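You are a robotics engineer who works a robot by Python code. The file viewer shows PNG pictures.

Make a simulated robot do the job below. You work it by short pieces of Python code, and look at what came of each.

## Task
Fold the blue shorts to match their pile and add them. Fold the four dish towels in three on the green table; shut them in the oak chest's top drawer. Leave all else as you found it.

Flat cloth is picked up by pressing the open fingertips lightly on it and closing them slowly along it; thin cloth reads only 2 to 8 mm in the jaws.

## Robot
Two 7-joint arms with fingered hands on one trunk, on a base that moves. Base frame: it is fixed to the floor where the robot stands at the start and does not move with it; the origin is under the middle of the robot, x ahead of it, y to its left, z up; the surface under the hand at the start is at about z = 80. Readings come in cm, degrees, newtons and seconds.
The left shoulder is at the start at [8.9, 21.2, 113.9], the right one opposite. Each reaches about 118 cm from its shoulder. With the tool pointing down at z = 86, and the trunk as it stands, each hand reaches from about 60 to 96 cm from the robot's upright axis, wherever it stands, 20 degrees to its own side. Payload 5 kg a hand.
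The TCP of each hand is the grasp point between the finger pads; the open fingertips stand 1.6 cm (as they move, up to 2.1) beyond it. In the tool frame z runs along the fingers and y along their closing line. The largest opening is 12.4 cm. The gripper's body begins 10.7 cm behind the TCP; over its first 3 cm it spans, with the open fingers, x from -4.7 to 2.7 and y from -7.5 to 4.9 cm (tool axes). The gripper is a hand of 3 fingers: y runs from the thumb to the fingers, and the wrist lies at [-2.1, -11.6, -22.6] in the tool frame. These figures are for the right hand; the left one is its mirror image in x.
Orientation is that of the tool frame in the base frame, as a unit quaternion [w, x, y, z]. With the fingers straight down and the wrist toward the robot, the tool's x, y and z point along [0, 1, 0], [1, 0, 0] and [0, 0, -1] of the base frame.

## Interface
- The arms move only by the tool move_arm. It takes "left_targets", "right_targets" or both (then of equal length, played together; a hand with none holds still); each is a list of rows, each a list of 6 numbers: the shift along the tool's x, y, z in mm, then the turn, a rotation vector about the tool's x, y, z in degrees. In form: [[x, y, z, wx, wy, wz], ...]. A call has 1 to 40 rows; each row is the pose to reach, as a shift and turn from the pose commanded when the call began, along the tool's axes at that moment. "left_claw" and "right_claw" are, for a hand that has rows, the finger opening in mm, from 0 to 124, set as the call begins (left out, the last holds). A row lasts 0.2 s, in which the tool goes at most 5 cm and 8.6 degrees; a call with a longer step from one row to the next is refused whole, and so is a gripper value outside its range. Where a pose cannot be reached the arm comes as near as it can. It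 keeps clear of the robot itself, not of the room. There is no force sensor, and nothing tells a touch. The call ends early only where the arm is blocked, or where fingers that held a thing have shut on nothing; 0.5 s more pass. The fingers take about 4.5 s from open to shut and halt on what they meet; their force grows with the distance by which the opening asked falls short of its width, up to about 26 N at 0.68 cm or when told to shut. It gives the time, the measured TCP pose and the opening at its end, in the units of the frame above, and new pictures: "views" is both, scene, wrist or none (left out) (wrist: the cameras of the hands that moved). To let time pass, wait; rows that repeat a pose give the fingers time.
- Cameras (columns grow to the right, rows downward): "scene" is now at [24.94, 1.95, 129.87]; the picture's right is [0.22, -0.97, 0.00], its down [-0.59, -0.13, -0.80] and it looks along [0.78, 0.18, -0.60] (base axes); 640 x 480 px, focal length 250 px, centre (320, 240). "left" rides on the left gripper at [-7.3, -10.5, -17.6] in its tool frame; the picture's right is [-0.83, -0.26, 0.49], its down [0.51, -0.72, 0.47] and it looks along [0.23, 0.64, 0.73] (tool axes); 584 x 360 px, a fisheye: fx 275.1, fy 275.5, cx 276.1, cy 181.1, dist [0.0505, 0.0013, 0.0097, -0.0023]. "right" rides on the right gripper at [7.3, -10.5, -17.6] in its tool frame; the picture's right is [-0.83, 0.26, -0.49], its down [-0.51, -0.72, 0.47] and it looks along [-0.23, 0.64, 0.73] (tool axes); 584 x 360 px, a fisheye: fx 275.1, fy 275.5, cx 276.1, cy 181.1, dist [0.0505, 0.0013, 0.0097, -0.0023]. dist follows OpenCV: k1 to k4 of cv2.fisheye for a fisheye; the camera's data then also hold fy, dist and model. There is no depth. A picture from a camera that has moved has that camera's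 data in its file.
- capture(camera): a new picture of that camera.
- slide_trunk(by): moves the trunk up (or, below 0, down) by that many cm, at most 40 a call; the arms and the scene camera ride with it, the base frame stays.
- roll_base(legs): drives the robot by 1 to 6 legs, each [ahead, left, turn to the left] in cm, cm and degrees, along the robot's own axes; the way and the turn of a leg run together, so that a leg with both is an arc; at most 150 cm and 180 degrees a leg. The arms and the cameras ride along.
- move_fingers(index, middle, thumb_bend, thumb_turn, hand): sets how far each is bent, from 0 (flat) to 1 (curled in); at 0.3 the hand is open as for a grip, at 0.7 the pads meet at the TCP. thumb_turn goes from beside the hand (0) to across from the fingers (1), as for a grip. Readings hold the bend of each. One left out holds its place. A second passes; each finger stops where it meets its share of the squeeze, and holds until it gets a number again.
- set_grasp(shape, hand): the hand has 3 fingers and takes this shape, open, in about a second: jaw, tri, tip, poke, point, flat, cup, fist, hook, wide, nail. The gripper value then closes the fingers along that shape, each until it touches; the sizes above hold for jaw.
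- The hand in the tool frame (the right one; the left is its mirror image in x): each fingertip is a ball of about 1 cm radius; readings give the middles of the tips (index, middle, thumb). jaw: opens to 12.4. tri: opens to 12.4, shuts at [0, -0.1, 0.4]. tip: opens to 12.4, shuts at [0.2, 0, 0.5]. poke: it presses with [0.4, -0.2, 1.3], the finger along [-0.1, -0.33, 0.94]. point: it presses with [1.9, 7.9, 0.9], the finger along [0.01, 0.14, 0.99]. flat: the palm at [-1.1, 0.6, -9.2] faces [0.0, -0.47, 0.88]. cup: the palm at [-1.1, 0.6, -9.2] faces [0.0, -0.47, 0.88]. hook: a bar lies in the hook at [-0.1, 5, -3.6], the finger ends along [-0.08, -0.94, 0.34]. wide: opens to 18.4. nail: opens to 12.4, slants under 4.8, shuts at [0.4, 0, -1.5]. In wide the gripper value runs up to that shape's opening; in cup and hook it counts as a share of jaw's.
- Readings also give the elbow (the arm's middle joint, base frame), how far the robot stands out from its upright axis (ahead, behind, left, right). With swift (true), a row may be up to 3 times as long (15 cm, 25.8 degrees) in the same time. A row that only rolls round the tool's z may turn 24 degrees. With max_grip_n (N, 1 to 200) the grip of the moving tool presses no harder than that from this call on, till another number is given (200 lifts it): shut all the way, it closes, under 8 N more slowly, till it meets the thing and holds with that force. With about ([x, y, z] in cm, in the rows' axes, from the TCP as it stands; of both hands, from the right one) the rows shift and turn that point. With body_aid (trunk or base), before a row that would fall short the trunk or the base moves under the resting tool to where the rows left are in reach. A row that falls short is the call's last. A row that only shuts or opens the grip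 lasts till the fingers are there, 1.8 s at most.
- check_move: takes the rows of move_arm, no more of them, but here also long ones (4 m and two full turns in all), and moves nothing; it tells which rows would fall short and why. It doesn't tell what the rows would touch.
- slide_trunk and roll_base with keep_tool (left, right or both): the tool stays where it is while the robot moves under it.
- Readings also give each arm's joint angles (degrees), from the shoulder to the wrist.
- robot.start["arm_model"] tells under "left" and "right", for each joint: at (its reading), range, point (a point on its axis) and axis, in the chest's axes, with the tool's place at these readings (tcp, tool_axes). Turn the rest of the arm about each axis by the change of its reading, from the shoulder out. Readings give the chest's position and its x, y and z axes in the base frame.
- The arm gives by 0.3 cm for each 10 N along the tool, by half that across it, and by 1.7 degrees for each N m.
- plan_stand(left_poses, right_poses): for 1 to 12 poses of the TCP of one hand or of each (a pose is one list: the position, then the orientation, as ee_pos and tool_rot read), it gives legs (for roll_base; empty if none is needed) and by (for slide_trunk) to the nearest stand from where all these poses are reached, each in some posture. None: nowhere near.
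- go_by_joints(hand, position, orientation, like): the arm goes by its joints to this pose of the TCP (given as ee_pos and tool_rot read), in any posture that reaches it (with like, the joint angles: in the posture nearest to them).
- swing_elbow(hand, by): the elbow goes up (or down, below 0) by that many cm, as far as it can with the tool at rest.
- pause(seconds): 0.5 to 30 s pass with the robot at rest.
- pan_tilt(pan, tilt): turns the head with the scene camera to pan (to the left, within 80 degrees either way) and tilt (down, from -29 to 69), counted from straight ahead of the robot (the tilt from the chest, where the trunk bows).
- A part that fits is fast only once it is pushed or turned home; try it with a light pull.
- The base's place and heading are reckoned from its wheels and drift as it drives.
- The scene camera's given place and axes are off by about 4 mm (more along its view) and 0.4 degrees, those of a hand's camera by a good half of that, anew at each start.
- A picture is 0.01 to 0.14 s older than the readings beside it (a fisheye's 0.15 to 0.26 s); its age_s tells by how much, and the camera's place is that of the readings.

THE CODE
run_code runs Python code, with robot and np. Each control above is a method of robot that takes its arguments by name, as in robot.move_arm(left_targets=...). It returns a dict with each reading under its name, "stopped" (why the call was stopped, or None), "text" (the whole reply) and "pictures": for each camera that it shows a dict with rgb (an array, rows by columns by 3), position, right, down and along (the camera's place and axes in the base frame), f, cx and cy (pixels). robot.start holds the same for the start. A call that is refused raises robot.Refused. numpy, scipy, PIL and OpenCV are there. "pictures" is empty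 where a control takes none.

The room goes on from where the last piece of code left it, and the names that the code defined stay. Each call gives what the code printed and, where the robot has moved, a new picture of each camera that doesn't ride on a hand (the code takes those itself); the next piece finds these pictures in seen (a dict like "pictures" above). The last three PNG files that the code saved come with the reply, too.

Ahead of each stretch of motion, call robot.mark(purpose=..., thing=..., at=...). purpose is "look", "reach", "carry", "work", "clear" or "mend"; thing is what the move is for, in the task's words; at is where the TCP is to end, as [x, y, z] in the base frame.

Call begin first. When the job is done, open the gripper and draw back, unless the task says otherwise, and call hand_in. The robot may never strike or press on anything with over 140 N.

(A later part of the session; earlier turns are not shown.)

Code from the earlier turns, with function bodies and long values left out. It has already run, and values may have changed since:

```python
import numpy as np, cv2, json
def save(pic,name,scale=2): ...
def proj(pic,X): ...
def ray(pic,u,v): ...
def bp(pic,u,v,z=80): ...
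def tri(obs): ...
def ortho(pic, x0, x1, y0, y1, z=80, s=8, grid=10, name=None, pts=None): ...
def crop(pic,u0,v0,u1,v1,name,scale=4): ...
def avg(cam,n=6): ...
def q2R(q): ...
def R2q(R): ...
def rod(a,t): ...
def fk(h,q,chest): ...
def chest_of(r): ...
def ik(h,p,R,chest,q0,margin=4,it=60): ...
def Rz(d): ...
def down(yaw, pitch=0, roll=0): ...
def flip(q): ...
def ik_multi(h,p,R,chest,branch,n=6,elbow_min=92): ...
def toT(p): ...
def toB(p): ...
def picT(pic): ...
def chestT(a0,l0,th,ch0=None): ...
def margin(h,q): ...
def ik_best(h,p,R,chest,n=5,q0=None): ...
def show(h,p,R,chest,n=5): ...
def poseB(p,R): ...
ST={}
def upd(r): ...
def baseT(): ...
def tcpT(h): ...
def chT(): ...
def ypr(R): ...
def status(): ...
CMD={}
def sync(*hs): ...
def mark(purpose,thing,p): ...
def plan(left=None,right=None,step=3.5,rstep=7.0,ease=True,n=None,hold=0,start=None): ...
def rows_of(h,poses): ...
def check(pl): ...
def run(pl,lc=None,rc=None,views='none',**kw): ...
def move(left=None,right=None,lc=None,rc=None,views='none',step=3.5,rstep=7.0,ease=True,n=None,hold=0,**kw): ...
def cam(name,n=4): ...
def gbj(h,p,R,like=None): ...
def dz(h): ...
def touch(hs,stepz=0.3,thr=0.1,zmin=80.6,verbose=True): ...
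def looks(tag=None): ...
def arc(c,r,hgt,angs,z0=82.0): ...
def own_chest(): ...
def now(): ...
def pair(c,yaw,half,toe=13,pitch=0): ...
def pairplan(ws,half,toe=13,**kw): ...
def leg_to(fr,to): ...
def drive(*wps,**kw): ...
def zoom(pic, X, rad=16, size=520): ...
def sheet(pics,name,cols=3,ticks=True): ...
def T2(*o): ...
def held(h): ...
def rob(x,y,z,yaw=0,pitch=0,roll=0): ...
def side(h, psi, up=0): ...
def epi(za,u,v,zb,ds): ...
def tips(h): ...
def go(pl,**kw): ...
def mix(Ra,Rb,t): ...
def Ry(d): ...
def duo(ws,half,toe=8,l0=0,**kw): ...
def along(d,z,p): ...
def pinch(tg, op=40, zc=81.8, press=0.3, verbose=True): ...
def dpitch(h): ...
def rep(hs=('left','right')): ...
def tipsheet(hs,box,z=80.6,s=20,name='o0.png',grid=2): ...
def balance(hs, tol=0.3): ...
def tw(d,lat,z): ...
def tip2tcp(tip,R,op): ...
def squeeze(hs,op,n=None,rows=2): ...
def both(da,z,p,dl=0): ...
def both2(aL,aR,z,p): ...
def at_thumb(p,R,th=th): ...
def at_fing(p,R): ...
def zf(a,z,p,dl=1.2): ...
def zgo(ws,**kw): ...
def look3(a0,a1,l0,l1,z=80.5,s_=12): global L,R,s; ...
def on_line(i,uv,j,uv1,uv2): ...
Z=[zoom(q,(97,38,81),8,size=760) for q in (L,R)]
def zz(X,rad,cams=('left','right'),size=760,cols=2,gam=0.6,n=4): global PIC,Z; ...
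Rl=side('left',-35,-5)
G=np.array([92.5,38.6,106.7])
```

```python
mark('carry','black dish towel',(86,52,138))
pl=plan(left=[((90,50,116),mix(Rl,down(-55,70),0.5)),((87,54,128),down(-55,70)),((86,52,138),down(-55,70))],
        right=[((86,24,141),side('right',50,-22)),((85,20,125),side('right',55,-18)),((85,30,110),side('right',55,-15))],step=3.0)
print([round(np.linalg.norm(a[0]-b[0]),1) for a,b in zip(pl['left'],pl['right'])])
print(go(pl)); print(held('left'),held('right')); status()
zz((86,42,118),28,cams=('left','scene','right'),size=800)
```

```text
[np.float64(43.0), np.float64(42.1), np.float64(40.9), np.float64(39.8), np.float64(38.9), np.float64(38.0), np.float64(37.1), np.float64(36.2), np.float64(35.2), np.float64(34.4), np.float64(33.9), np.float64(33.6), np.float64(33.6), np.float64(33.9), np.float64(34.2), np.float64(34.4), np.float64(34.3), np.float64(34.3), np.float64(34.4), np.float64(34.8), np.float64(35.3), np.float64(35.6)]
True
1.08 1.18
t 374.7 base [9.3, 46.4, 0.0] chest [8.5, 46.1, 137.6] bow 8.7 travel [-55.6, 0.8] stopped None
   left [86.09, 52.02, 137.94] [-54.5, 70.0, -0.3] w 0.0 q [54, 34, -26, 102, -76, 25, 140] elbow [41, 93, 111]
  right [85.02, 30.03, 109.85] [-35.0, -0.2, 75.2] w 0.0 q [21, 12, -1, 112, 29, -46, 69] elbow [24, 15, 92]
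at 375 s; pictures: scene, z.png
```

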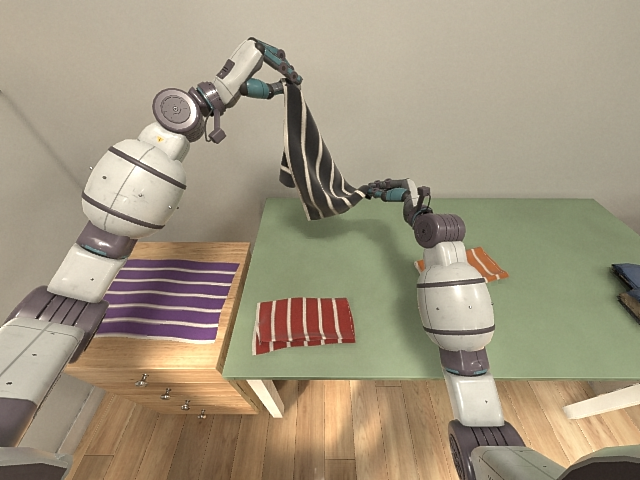

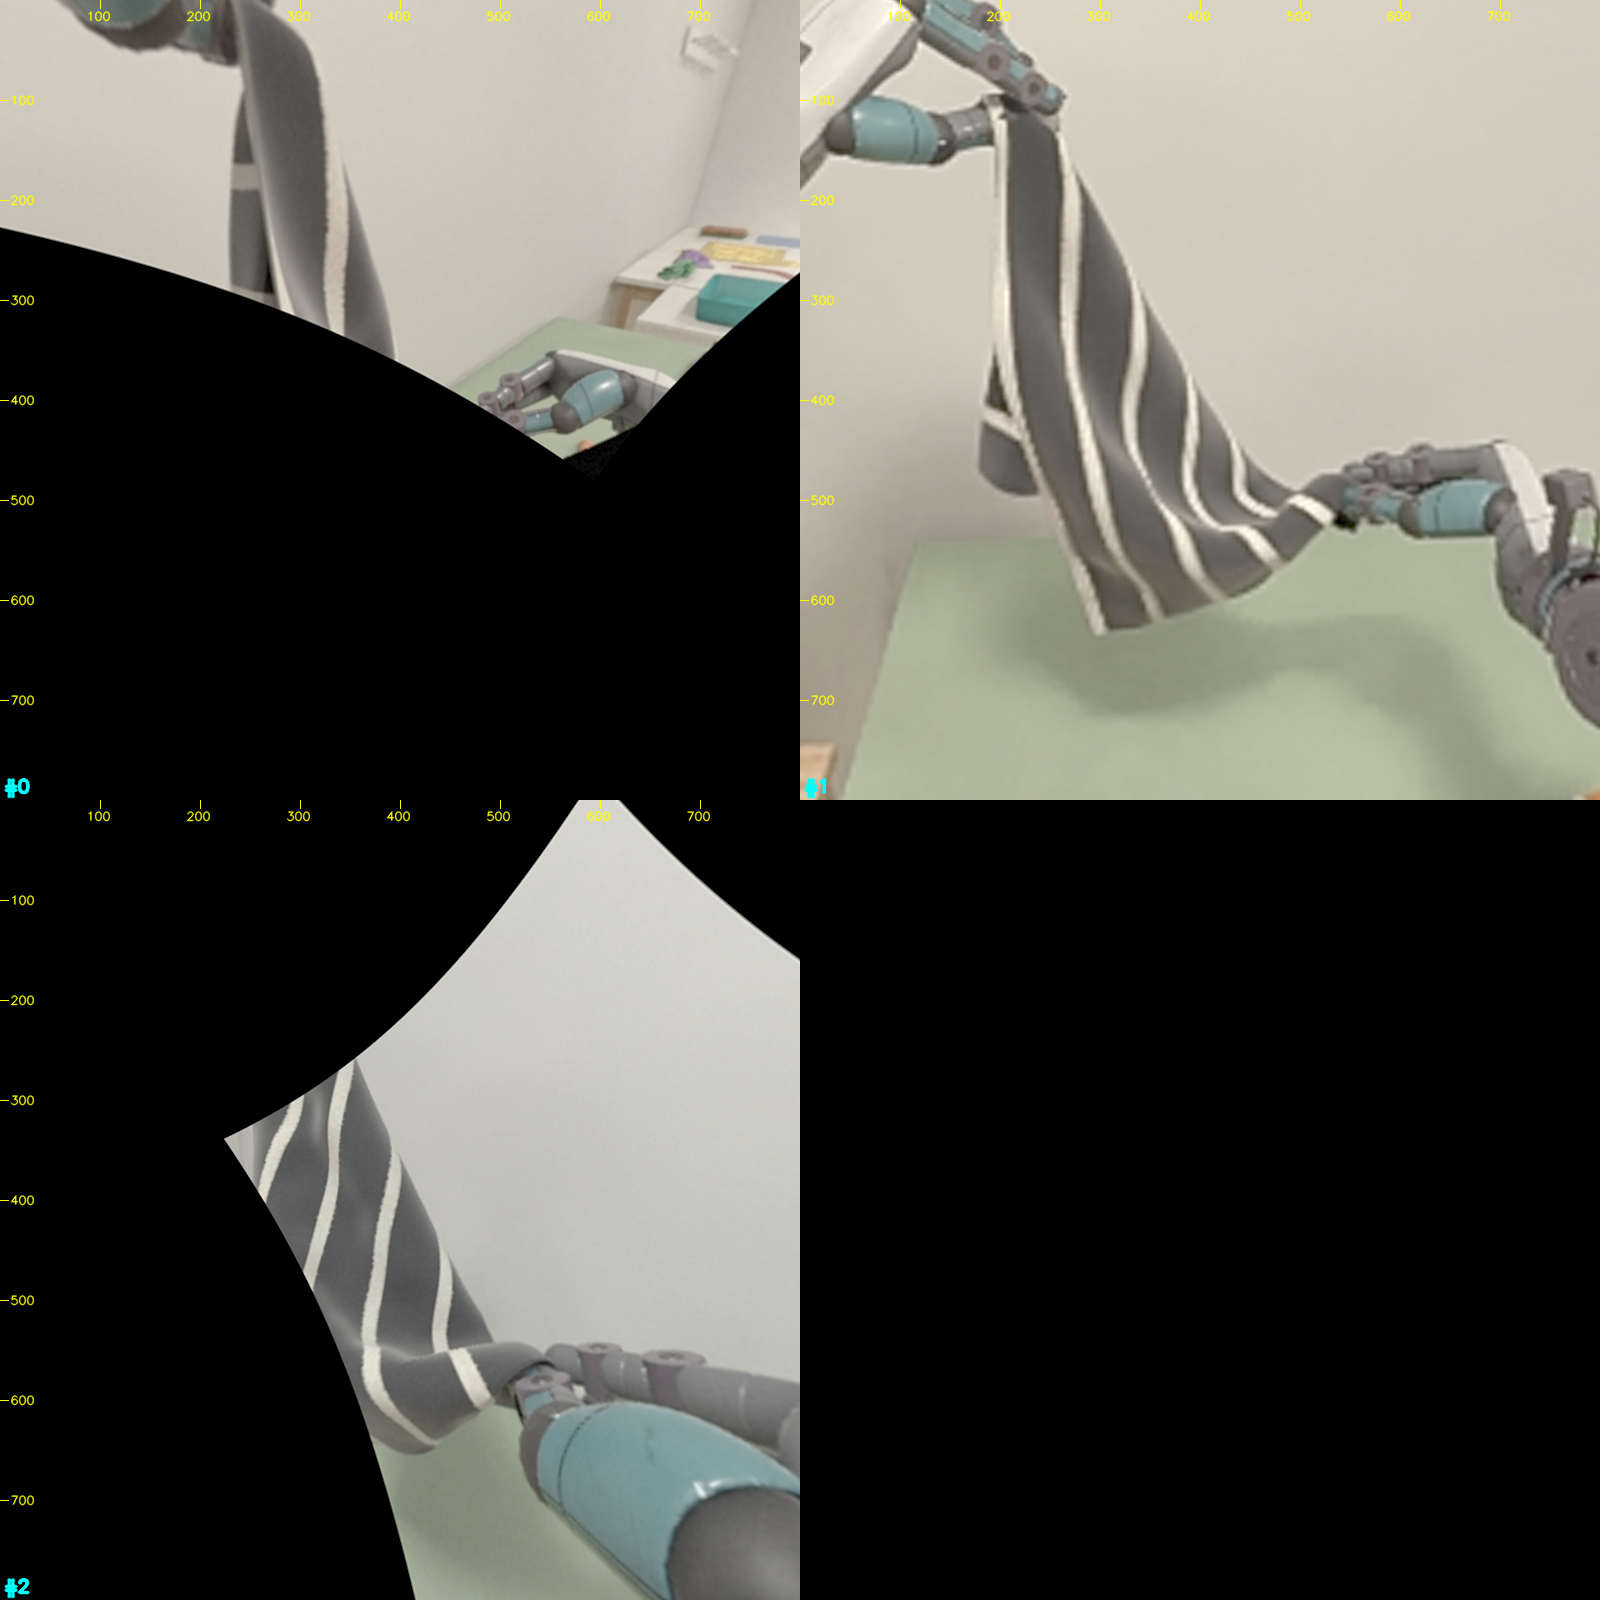

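```python
mark('clear','black dish towel',(80,24,112))
print(go(plan(right=[((83,28,110.5),side('right',52,-15)),((80,25,112),side('right',48,-12))],step=1.2,hold=2),rc=55)); print(held('left'))
upd(robot.pause(seconds=1.5))
zz((86,50,113),27,cams=('right','scene','left'),size=800)
```

```text
True
1.08
at 379 s; pictures: scene, z.png
```

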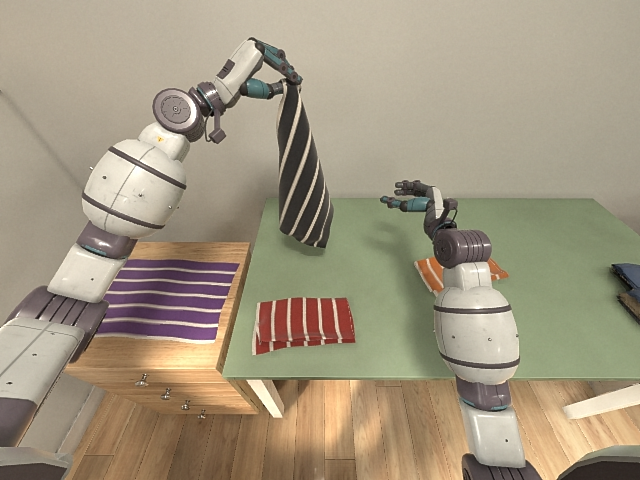

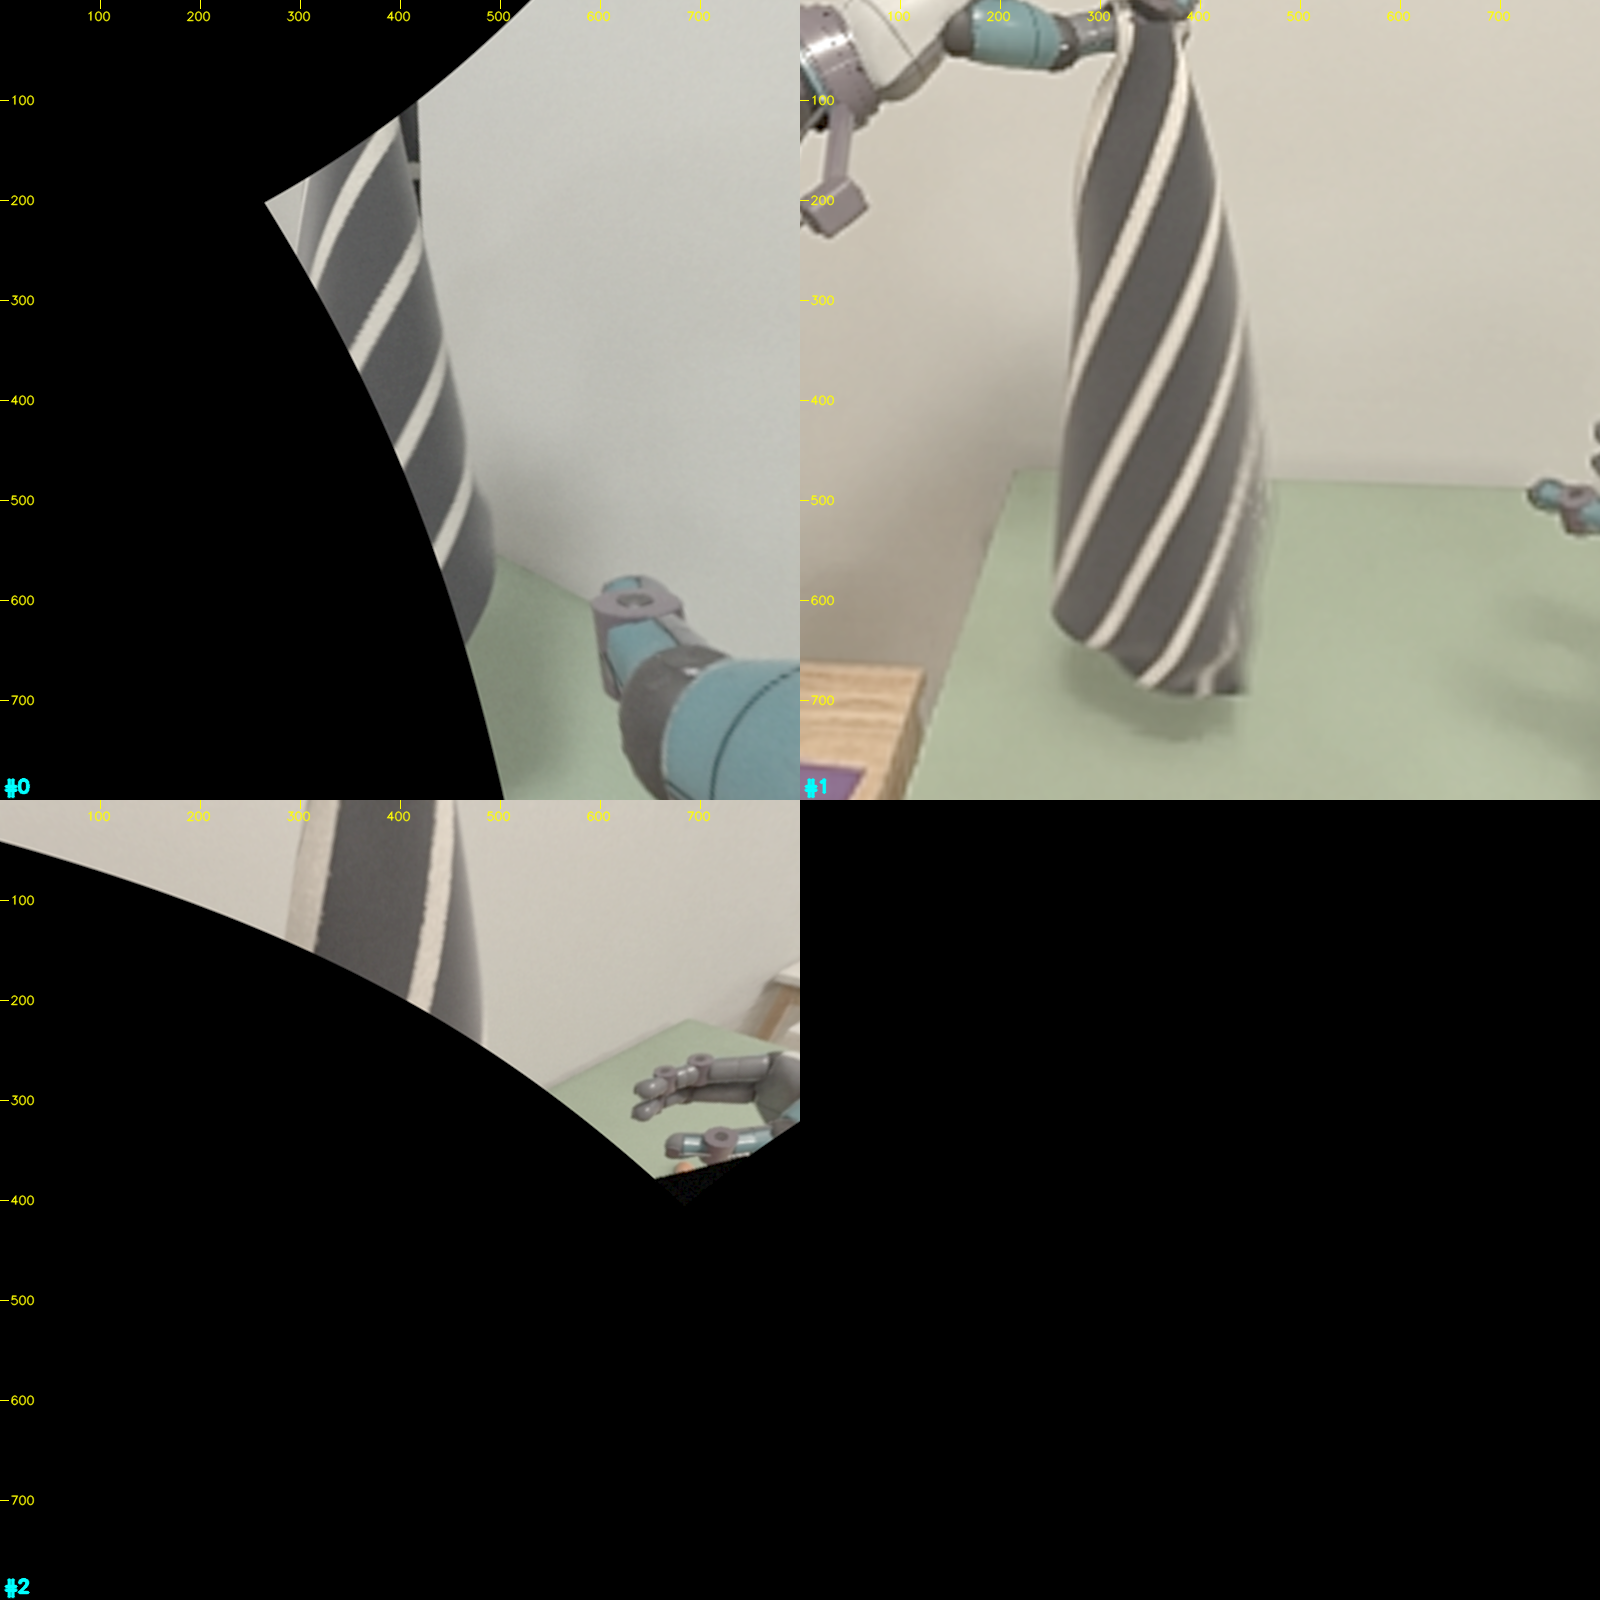

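```python
mark('work','black dish towel',(86,52,139))
pl=plan(left=[((86,53,137),down(-30,30)),((86,54,137),mix(down(0,10),side('left',-25,-35),0.5)),((86,54,139),side('left',-25,-33))],rstep=7)
print(go(pl)); print(held('left')); status()
upd(robot.pause(seconds=1.0))
zz((86,52,113),27,cams=('right','scene'),size=800)
```

```text
True
0.83
t 387.5 base [9.3, 46.4, 0.0] chest [8.5, 46.1, 137.6] bow 8.7 travel [-55.6, 0.8] stopped None
   left [86.08, 54.02, 138.94] [64.7, -0.1, -56.9] w 0.0 q [97, 36, -72, 114, 30, -102, 146] elbow [51, 93, 137]
  right [80.08, 25.11, 111.82] [-42.1, -0.2, 78.1] w 5.42 q [14, 13, 3, 120, 24, -46, 76] elbow [19, 14, 91]
at 389 s; pictures: scene, z.png
```

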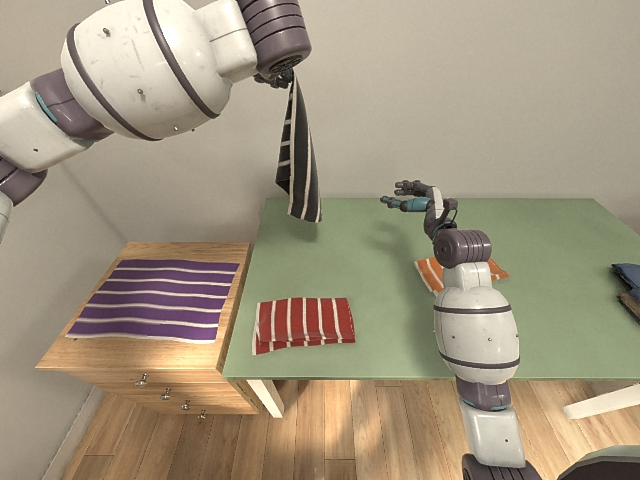

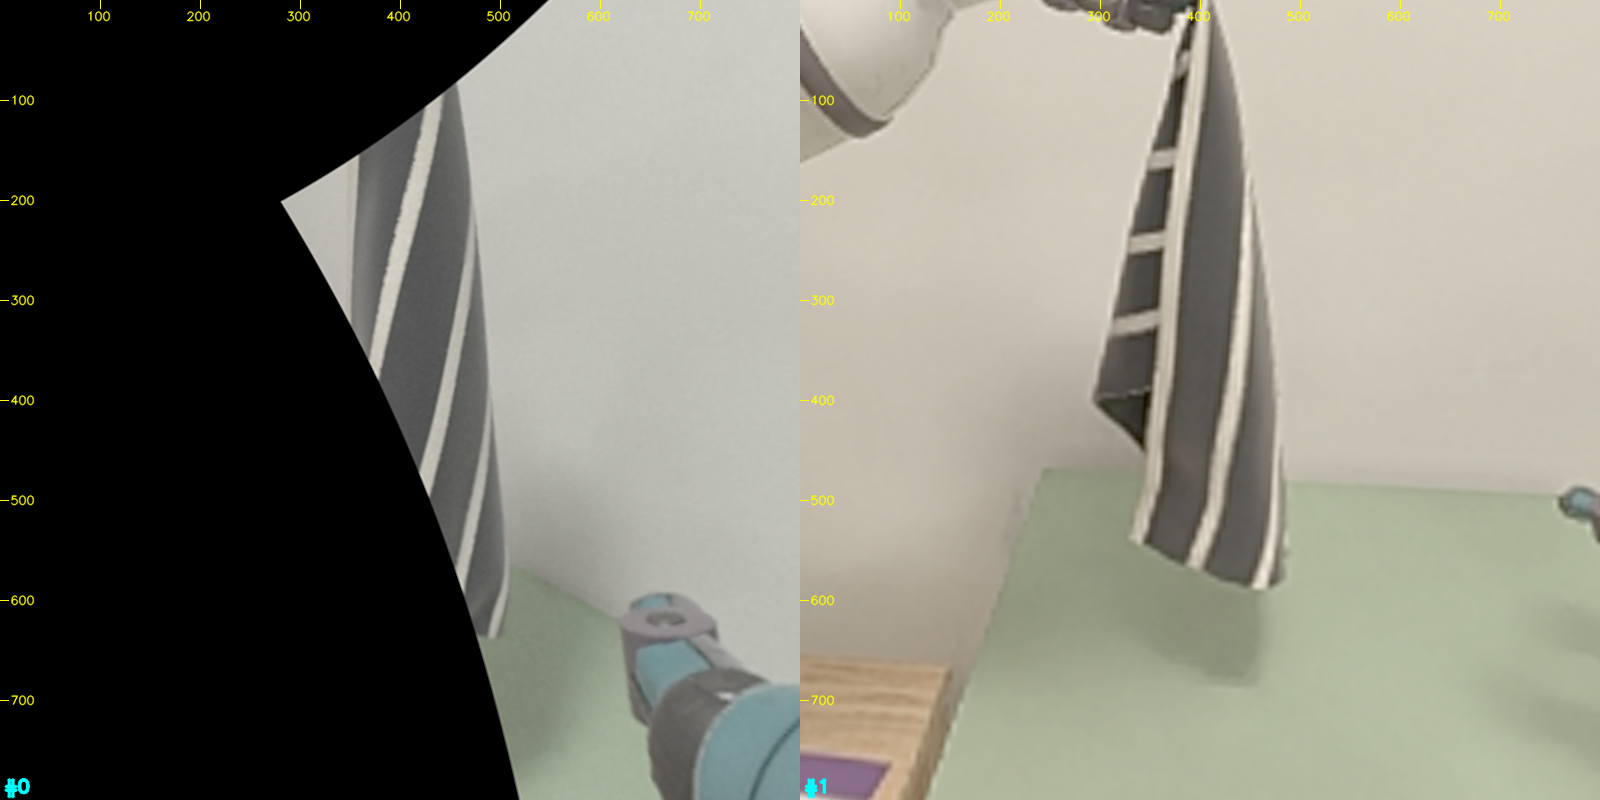

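```python
zz([(85,55,113),(85,55,113),(85,53,113),(86,53,132)],13,cams=('scene','left','right','left'),size=800,n=10,gam=0.55); save(PIC['left'],'L.png',2)
```

```text
at 390 s; pictures: z.png, L.png
```

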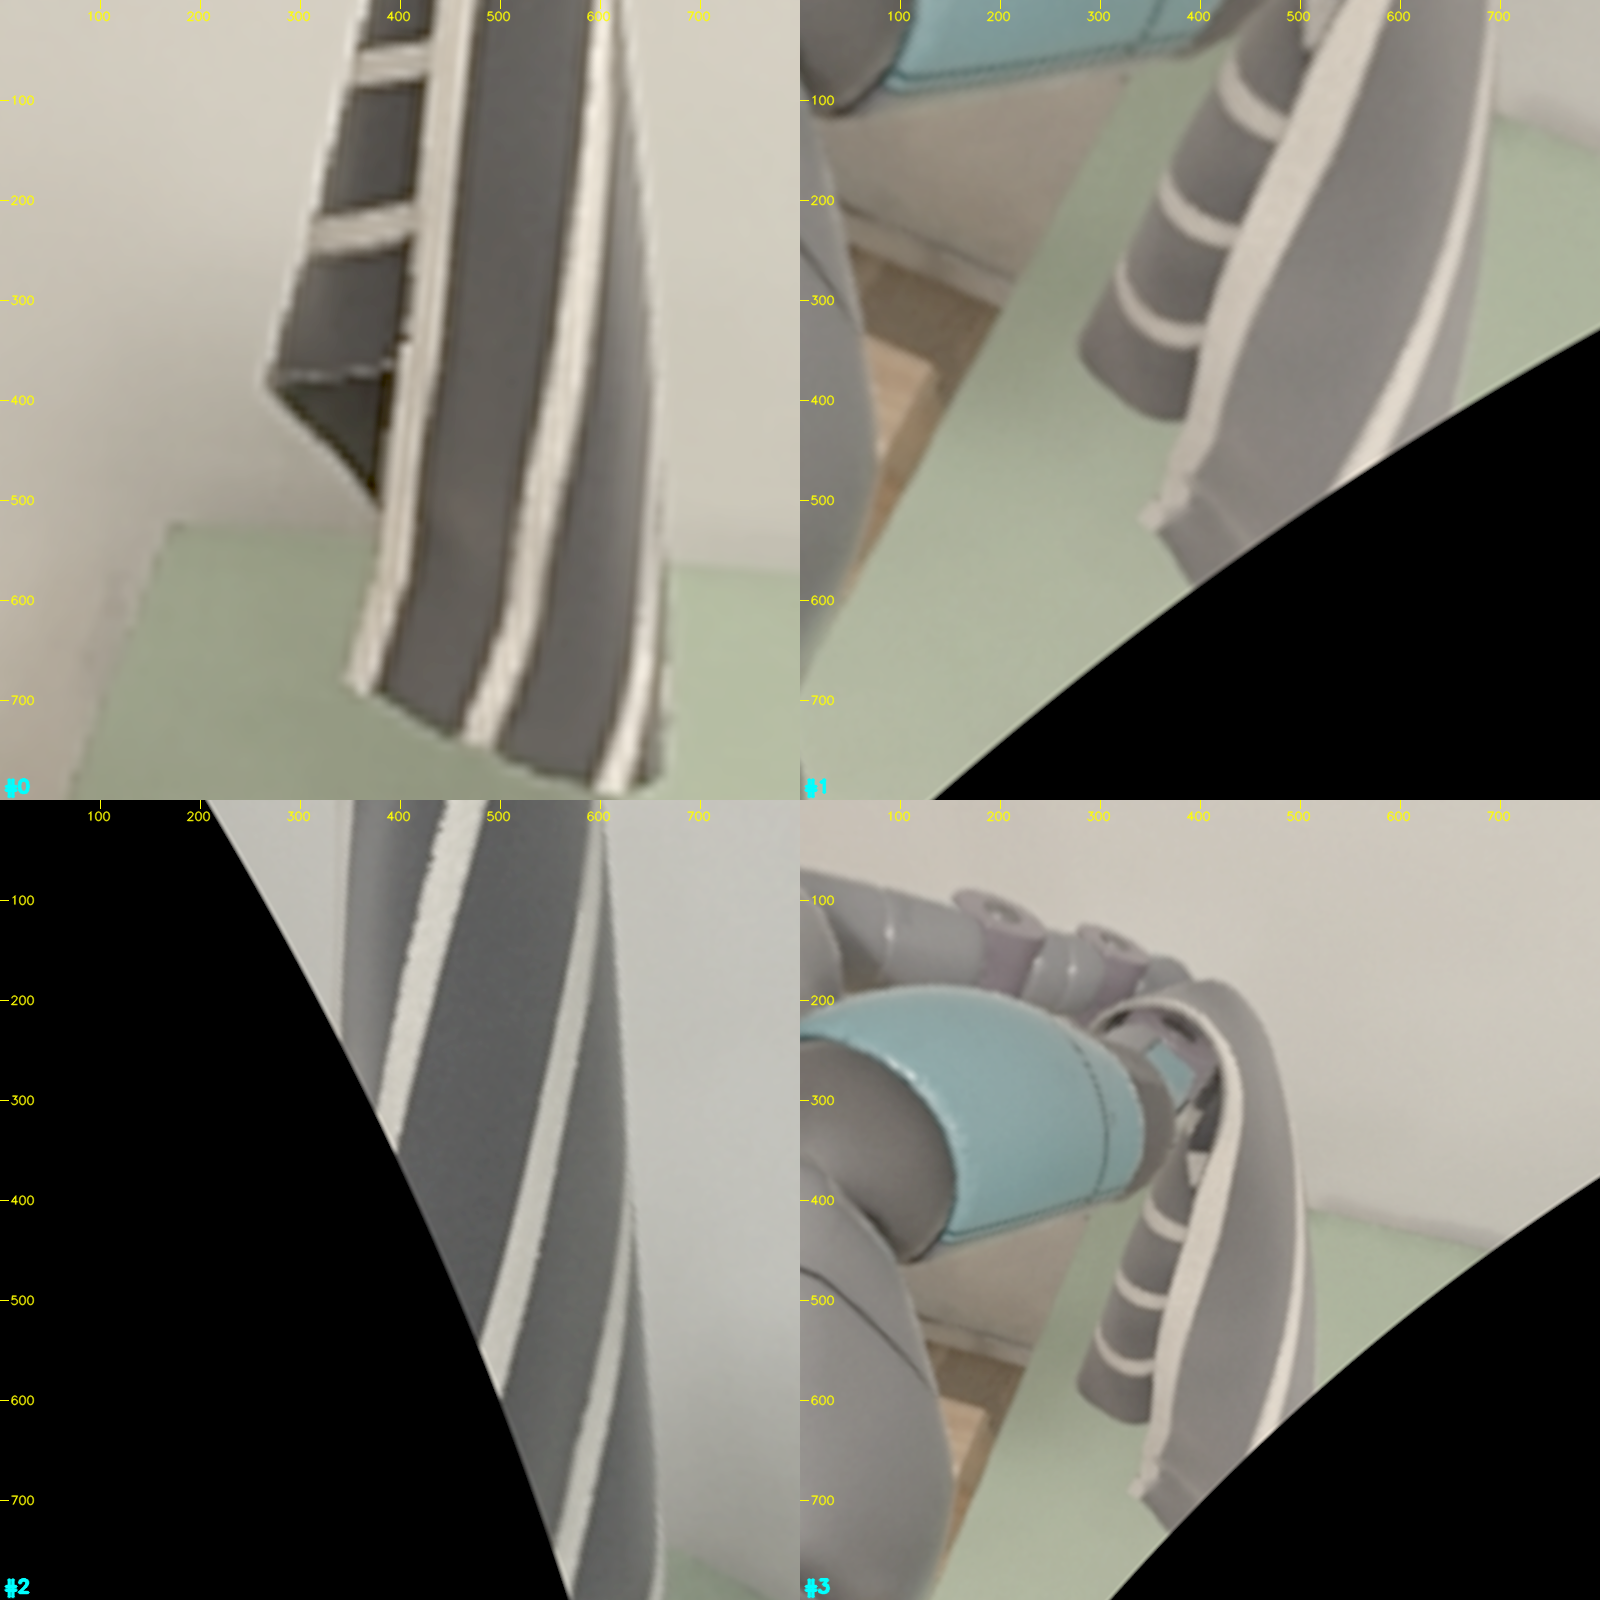

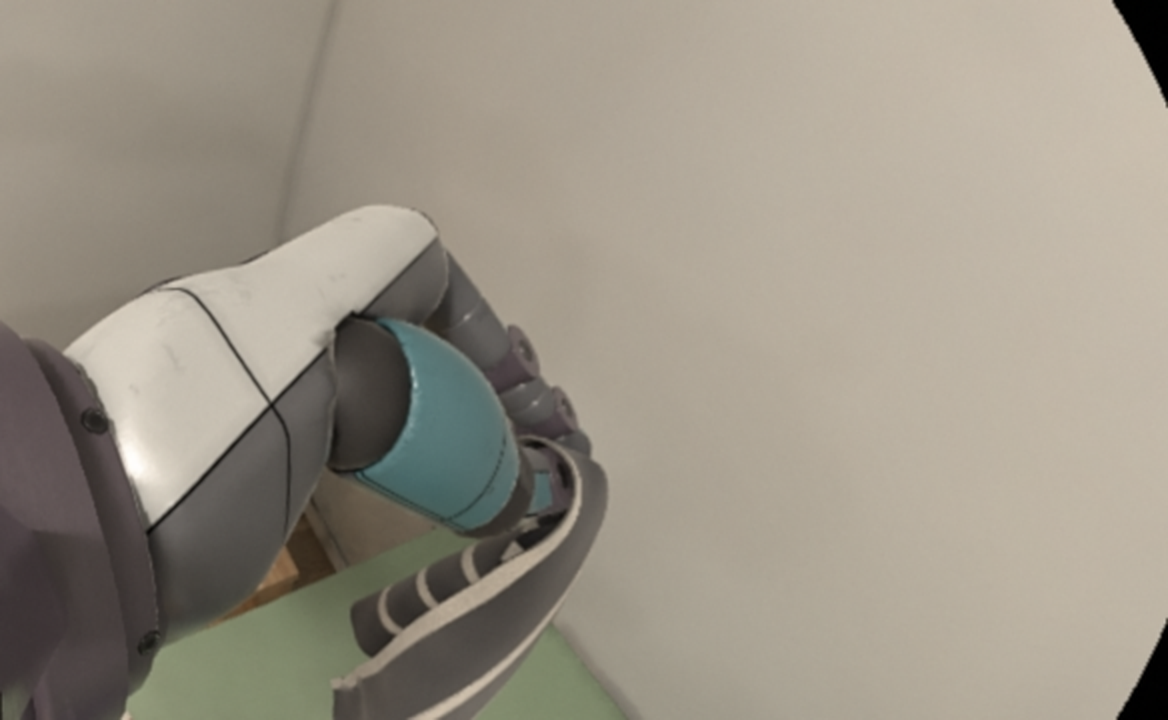

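```python
print('B'); T2((0,345,683),(1,340,520))
print('roll'); T2((0,265,380),(1,280,345))
zz((83,53,99),10,cams=('scene','left','right'),size=800,n=10,gam=0.55)
print([np.round(q['position'],1) for q in Z])
```

```text
B
[ 82.7  56.6 102.9] [[0.5, 0.1], [-0.4, -0.1]]
roll
[ 85.   59.4 113.4] [[2.2, 0.5], [-2.0, -0.9]]
[array([ 21.5,  46.2, 154.2]), array([ 71.9,  49.1, 154.6]), array([ 61.9,  20.4, 122.6])]
at 390 s; pictures: z.png
```

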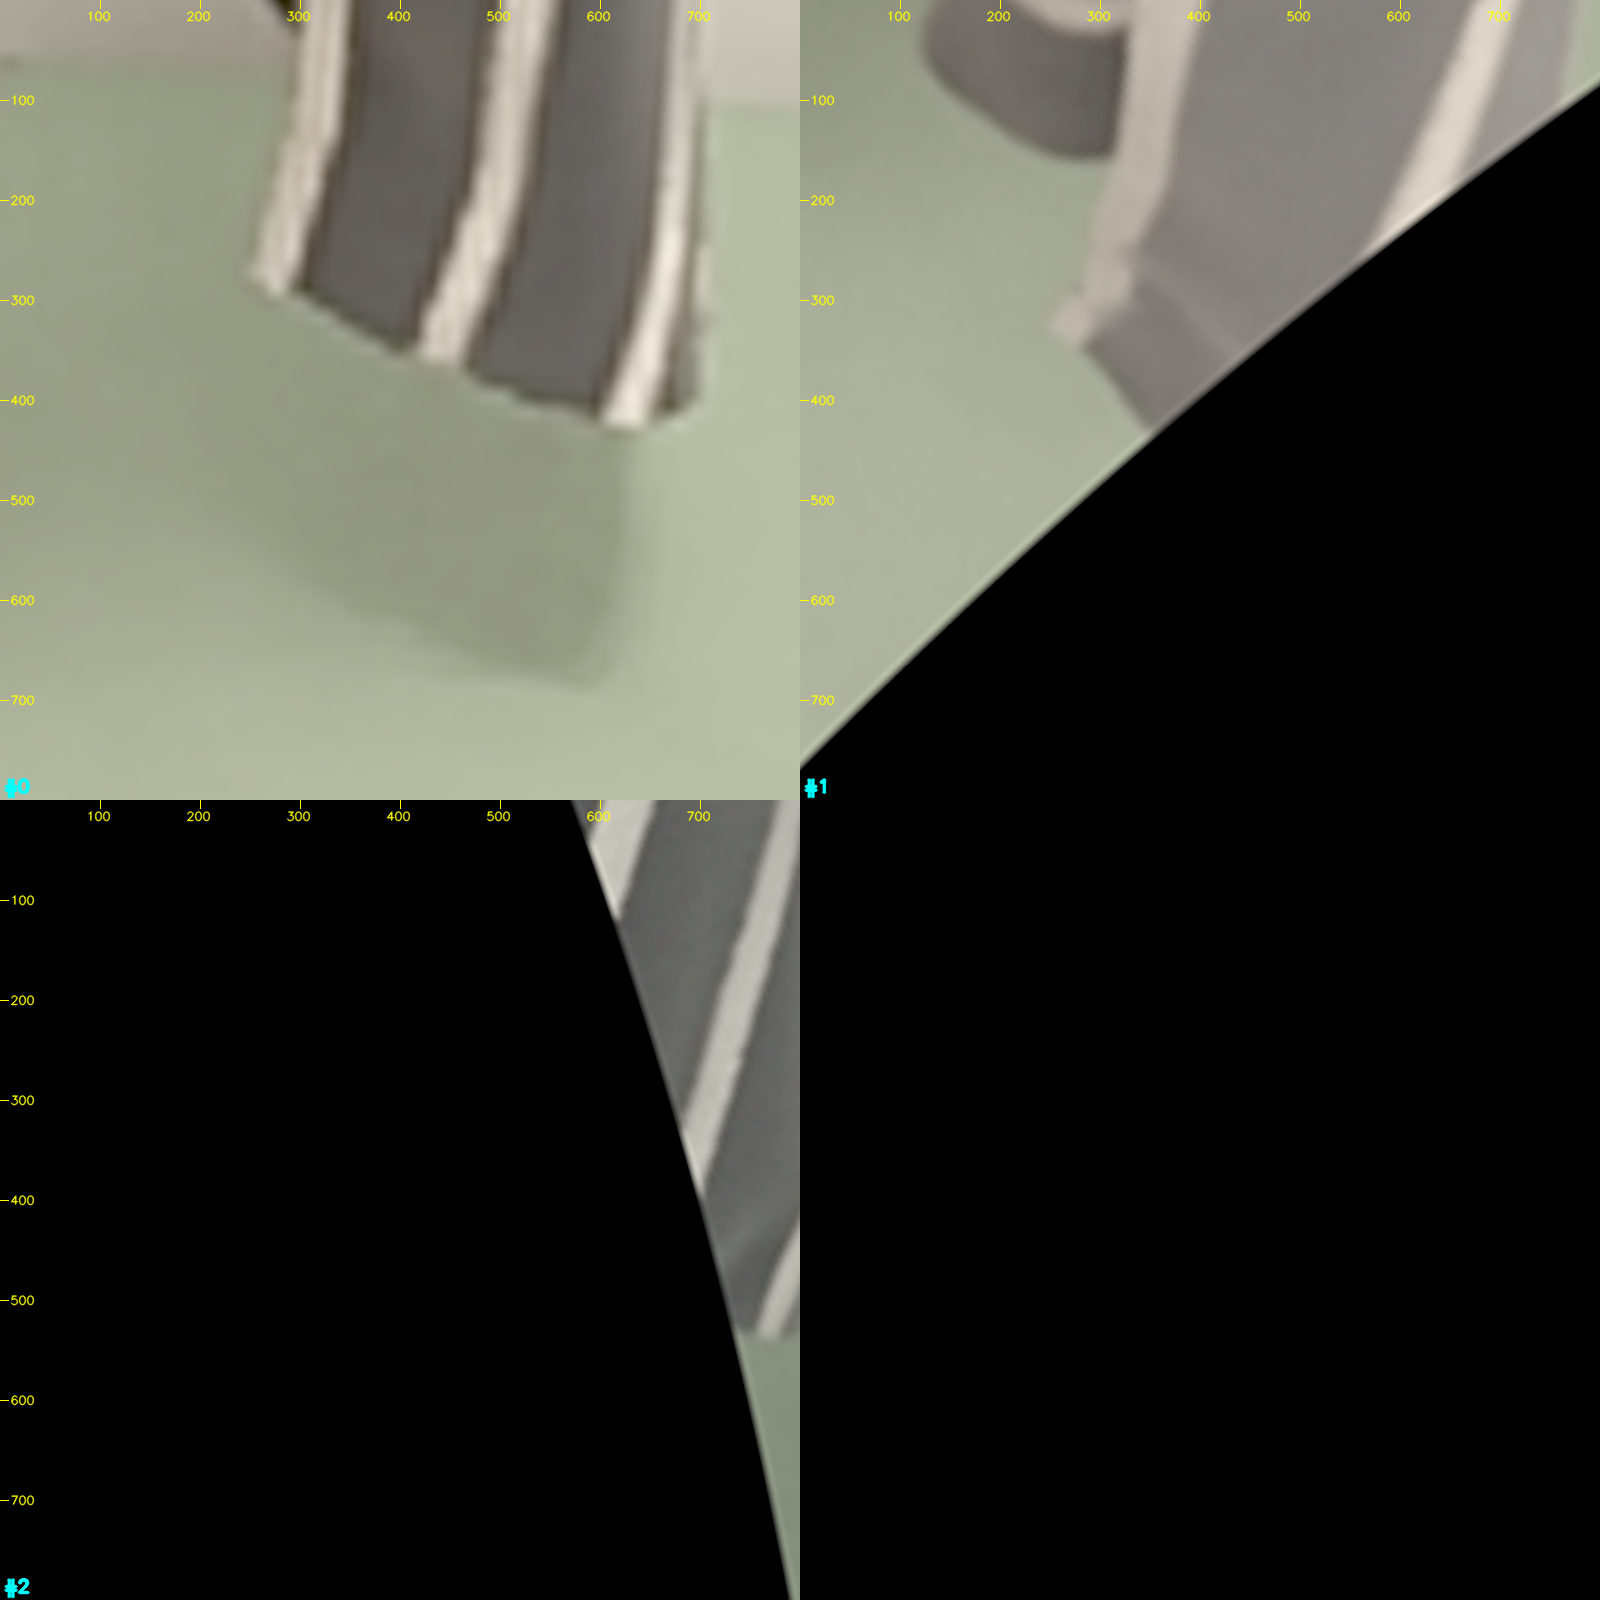

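```python
Rr=down(12,132); G=np.array([83.0,53.7,117.0])
pl=plan(left=[((86,54,151),side('left',-25,-25))],right=[((72,38,112),mix(CMD['right'][1],Rr,0.6)),(G-Rr[:,2]*10+[-1,0,0.5],Rr)],rstep=7.5)
print(check(pl)[:500])
ch=own_chest() if False else None
```

```text
every row is in reach
left fingertips at the last pose, as now bent (base frame): [[69.8, 75.3, 151.5], [68.4, 74.7, 149.3], [69.0, 74.1, 150.6]]
right fingertips at the last pose, as now bent (base frame): [[56.0, 69.9, 113.8], [57.2, 67.7, 113.8], [60.9, 71.5, 108.1]]
at 390 s; pictures: scene
```

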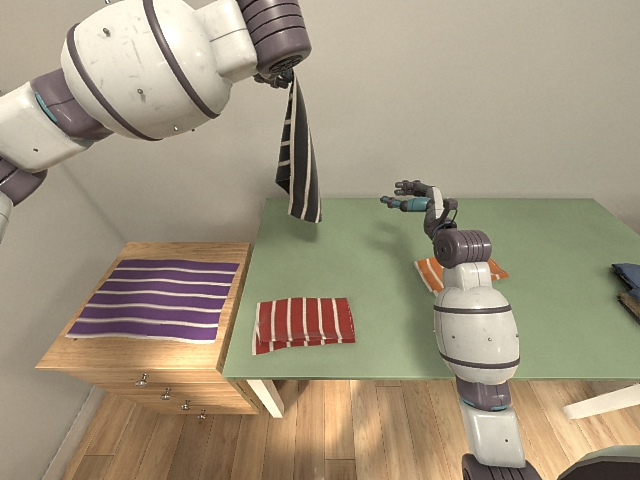

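```python
Rr=down(12,130); G=np.array([83.0,53.7,126.0])
pl=plan(left=[((86,54,160),side('left',-25,-18))],right=[((73,38,117),mix(CMD['right'][1],Rr,0.55)),(G-Rr[:,2]*7+[-1.5,0,0.5],Rr)],rstep=7.5)
print(check(pl)[:200])
def armpath(h,seq,every=3):
    q=np.array(ST[h+'_joint angles'],float)
    for i,(p,R_) in enumerate(seq):
        q,e,pts=ik(h,p,R_,chT(),q,margin=1)
        if i%every==0 or i==len(seq)-1: print(h,i,'e %.1f'%e,np.round(q).astype(int).tolist(),'elbow',np.round(pts[3]).astype(int).tolist(),'wrist',np.round(p+R_@np.array([-2.1 if h=='right' else 2.1,-11.6,-22.6])).astype(int).tolist())
armpath('right',pl['right']); armpath('left',pl['left'],6)
```

```text
every row is in reach
left fingertips at the last pose, as now bent (base frame): [[69.7, 75.3, 160.6], [68.6, 74.7, 158.3], [69.0, 74.1, 159.7]]
right fingertips at the last pose, as now bent (base f
right 0 e 0.0 [13, 12, 3, 122, 21, -44, 76] elbow [18, 15, 91] wrist [56, 17, 114]
right 3 e 0.0 [7, 1, 1, 126, 2, -29, 70] elbow [13, 24, 89] wrist [51, 24, 111]
right 6 e 0.0 [2, -12, -1, 123, -15, -5, 61] elbow [9, 35, 90] wrist [50, 31, 107]
right 9 e 0.0 [2, -22, 0, 115, -21, 21, 46] elbow [9, 43, 93] wrist [52, 37, 103]
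right 12 e 0.0 [8, -22, -3, 104, -15, 42, 25] elbow [13, 43, 93] wrist [57, 43, 100]
right 15 e 0.0 [17, -22, -4, 91, -20, 61, 12] elbow [20, 43, 94] wrist [64, 47, 99]
right 17 e 0.0 [21, -22, -4, 86, -22, 68, 7] elbow [23, 43, 95] wrist [67, 48, 99]
left 0 e 0.0 [97, 36, -72, 114, 30, -102, 147] elbow [51, 93, 137] wrist [63, 52, 150]
left 6 e 0.0 [101, 36, -69, 113, 30, -101, 146] elbow [51, 93, 140] wrist [62, 52, 155]
left 12 e 0.0 [105, 35, -67, 111, 30, -101, 146] elbow [51, 92, 143] wrist [61, 53, 161]
left 17 e 0.0 [107, 34, -65, 109, 29, -100, 145] elbow [51, 91, 145] wrist [61, 53, 165]
at 390 s; pictures: scene
```

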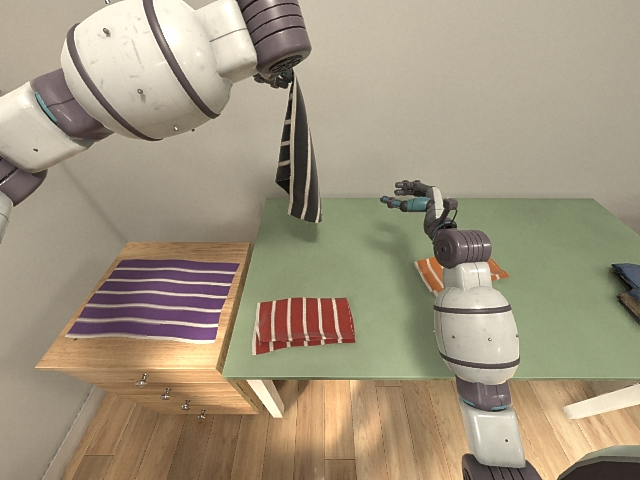

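```python
mark('reach','black dish towel',G)
print(go(pl,rc=56)); print(held('left')); status()
zz((83,53,124),13,cams=('scene','right','left'),size=800,n=8,gam=0.55)
```

```text
True
0.83
t 396.5 base [9.3, 46.4, 0.0] chest [8.6, 46.1, 137.6] bow 8.7 travel [-55.6, 0.8] stopped None
   left [86.16, 54.1, 159.87] [65.0, -0.1, -72.0] w 0.0 q [107, 34, -65, 109, 29, -100, 145] elbow [51, 91, 145]
  right [76.26, 52.64, 121.94] [-167.6, 49.7, 179.6] w 5.5 q [39, 13, -52, 85, -141, -75, 142] elbow [36, 17, 98]
at 397 s; pictures: scene, z.png
```

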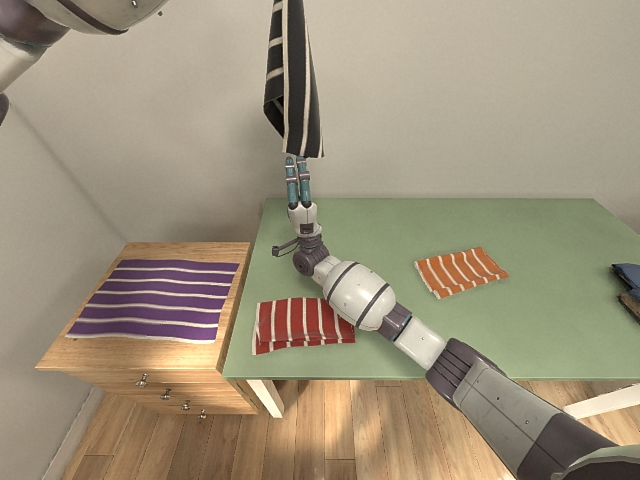

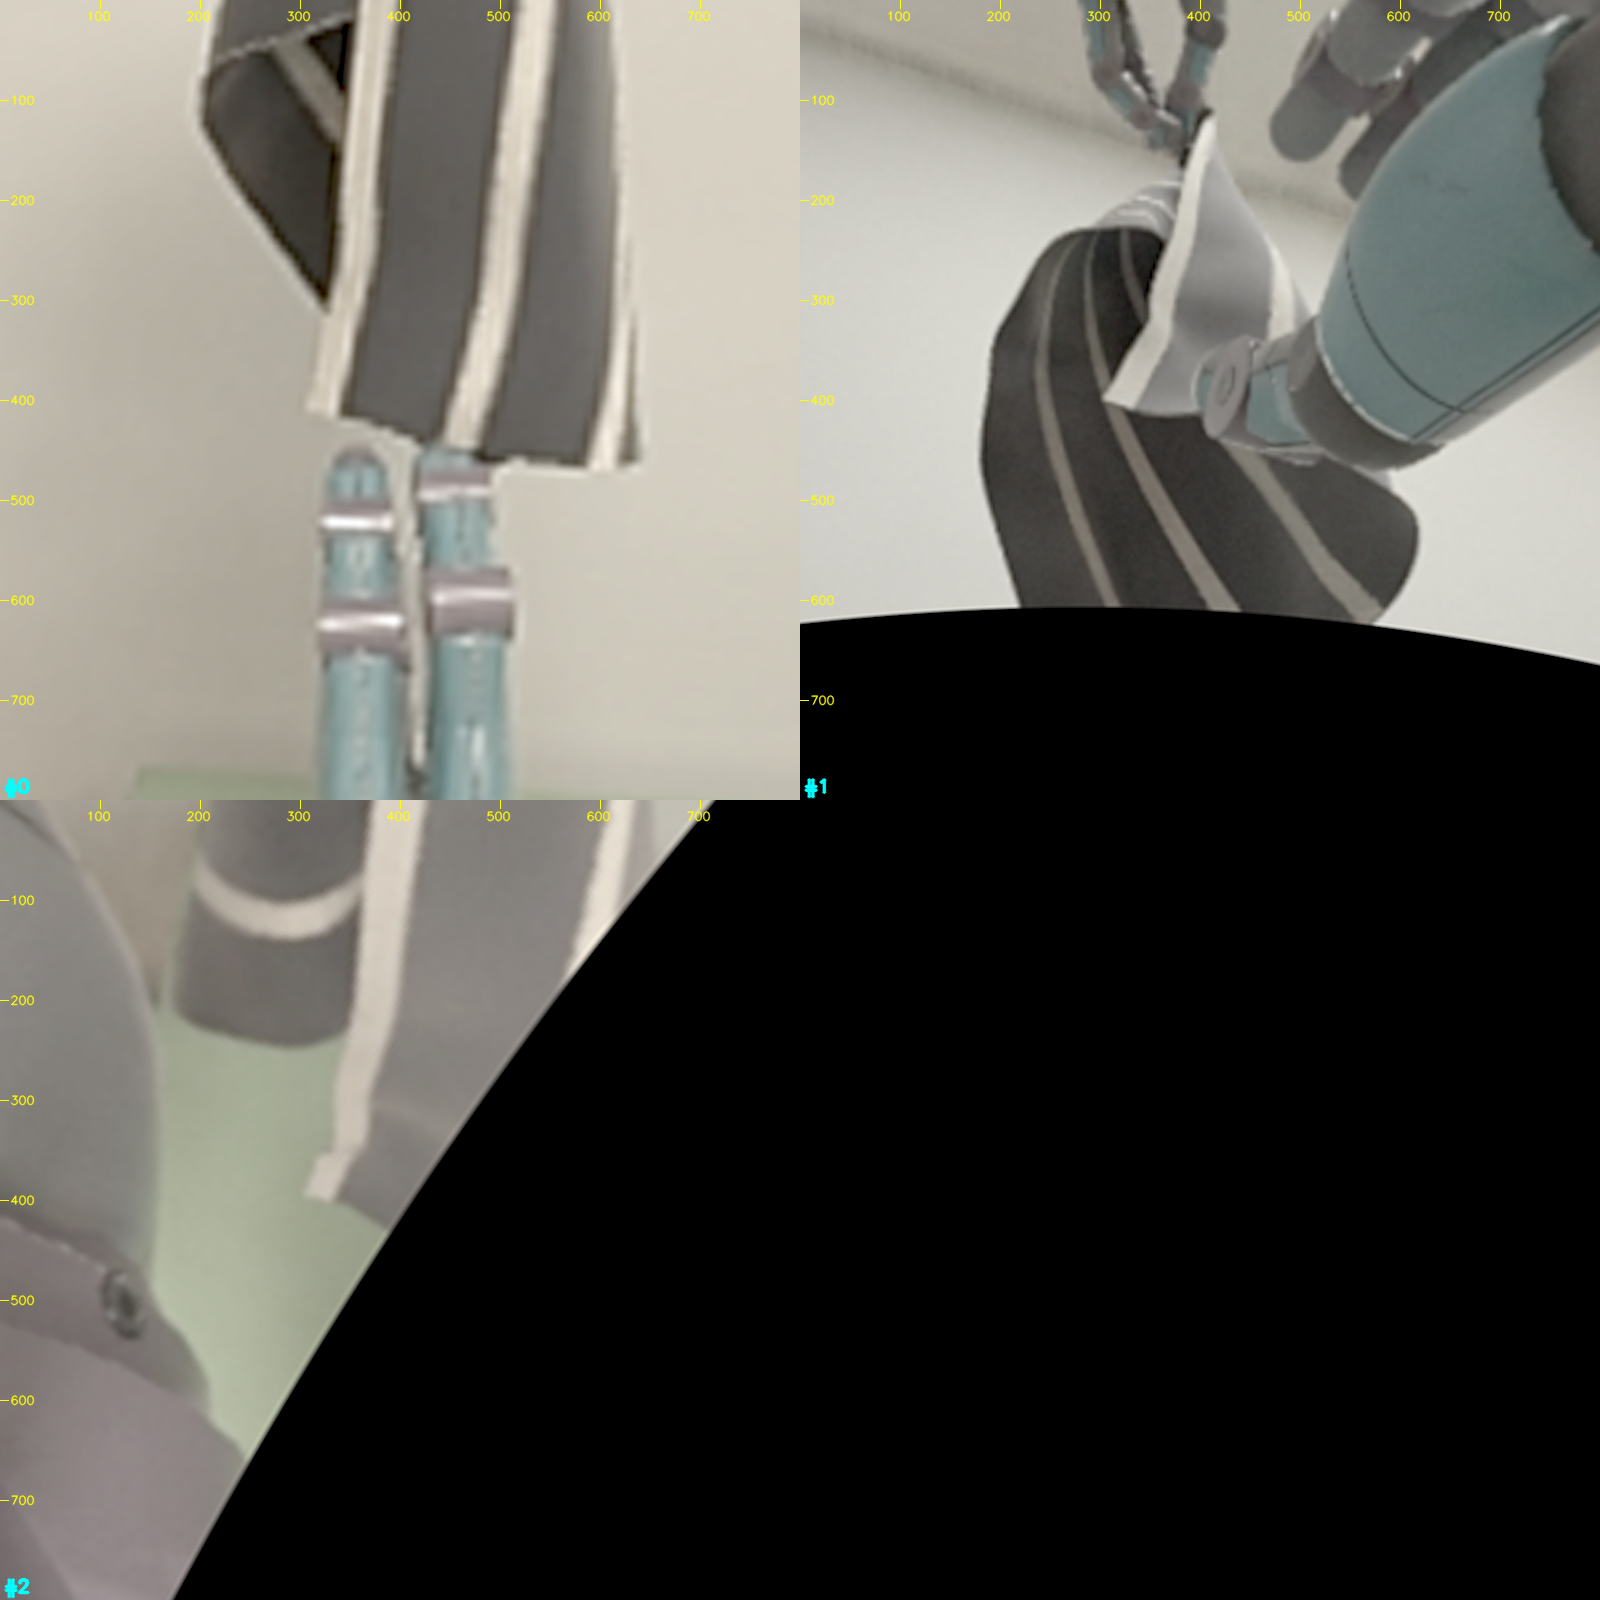

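```python
print('B'); T2((0,306,410),(1,303,402)); T2((0,306,410),(2,303,396)); T2((1,303,402),(2,303,396))
print('hem'); print(on_line(1,(390,414),0,(306,410),(445,445)))
print('edge'); 
for uv in [(330,350),(350,300),(362,240)]: print(np.round(on_line(1,uv,0,(306,410),(335,250)),1))
print(tips('right'))
```

```text
B
[ 83.5  56.1 123.2] [[2.3, 0.4], [-2.3, -1.1]]
[ 82.8  56.1 123.6] [[-1.9, -0.1], [1.9, 0.1]]
[ 83.1  56.2 122.5] [[-3.0, -1.1], [2.9, 0.5]]
hem
[ 82.8764397   53.3784728  122.92446933]
edge
[ 95.3  53.1 144.8]
[ 84.3  54.7 131.7]
[ 74.1  57.  115.2]
[[ 74.15314673  53.16891622 125.03402   ]
 [ 74.53608562  50.64231223 125.22038006]
 [ 79.008958    53.21035262 119.17769181]]
at 397 s; pictures: none, as the robot has not moved
```

```python
G=np.array([83.7,53.3,126.2])
print(go(plan(right=[(G-Rr[:,2]*3+[0.2,0,-0.3],Rr),(G,Rr)],step=2.0))); print(tips('right'))
zz((83,53,125),9,cams=('scene','right'),size=800,n=4,gam=0.55)
```

```text
True
[[ 81.58329171  53.91473494 129.20402   ]
 [ 81.96623061  51.38813095 129.39038006]
 [ 86.43910298  53.95617134 123.34769181]]
at 398 s; pictures: scene, z.png
```

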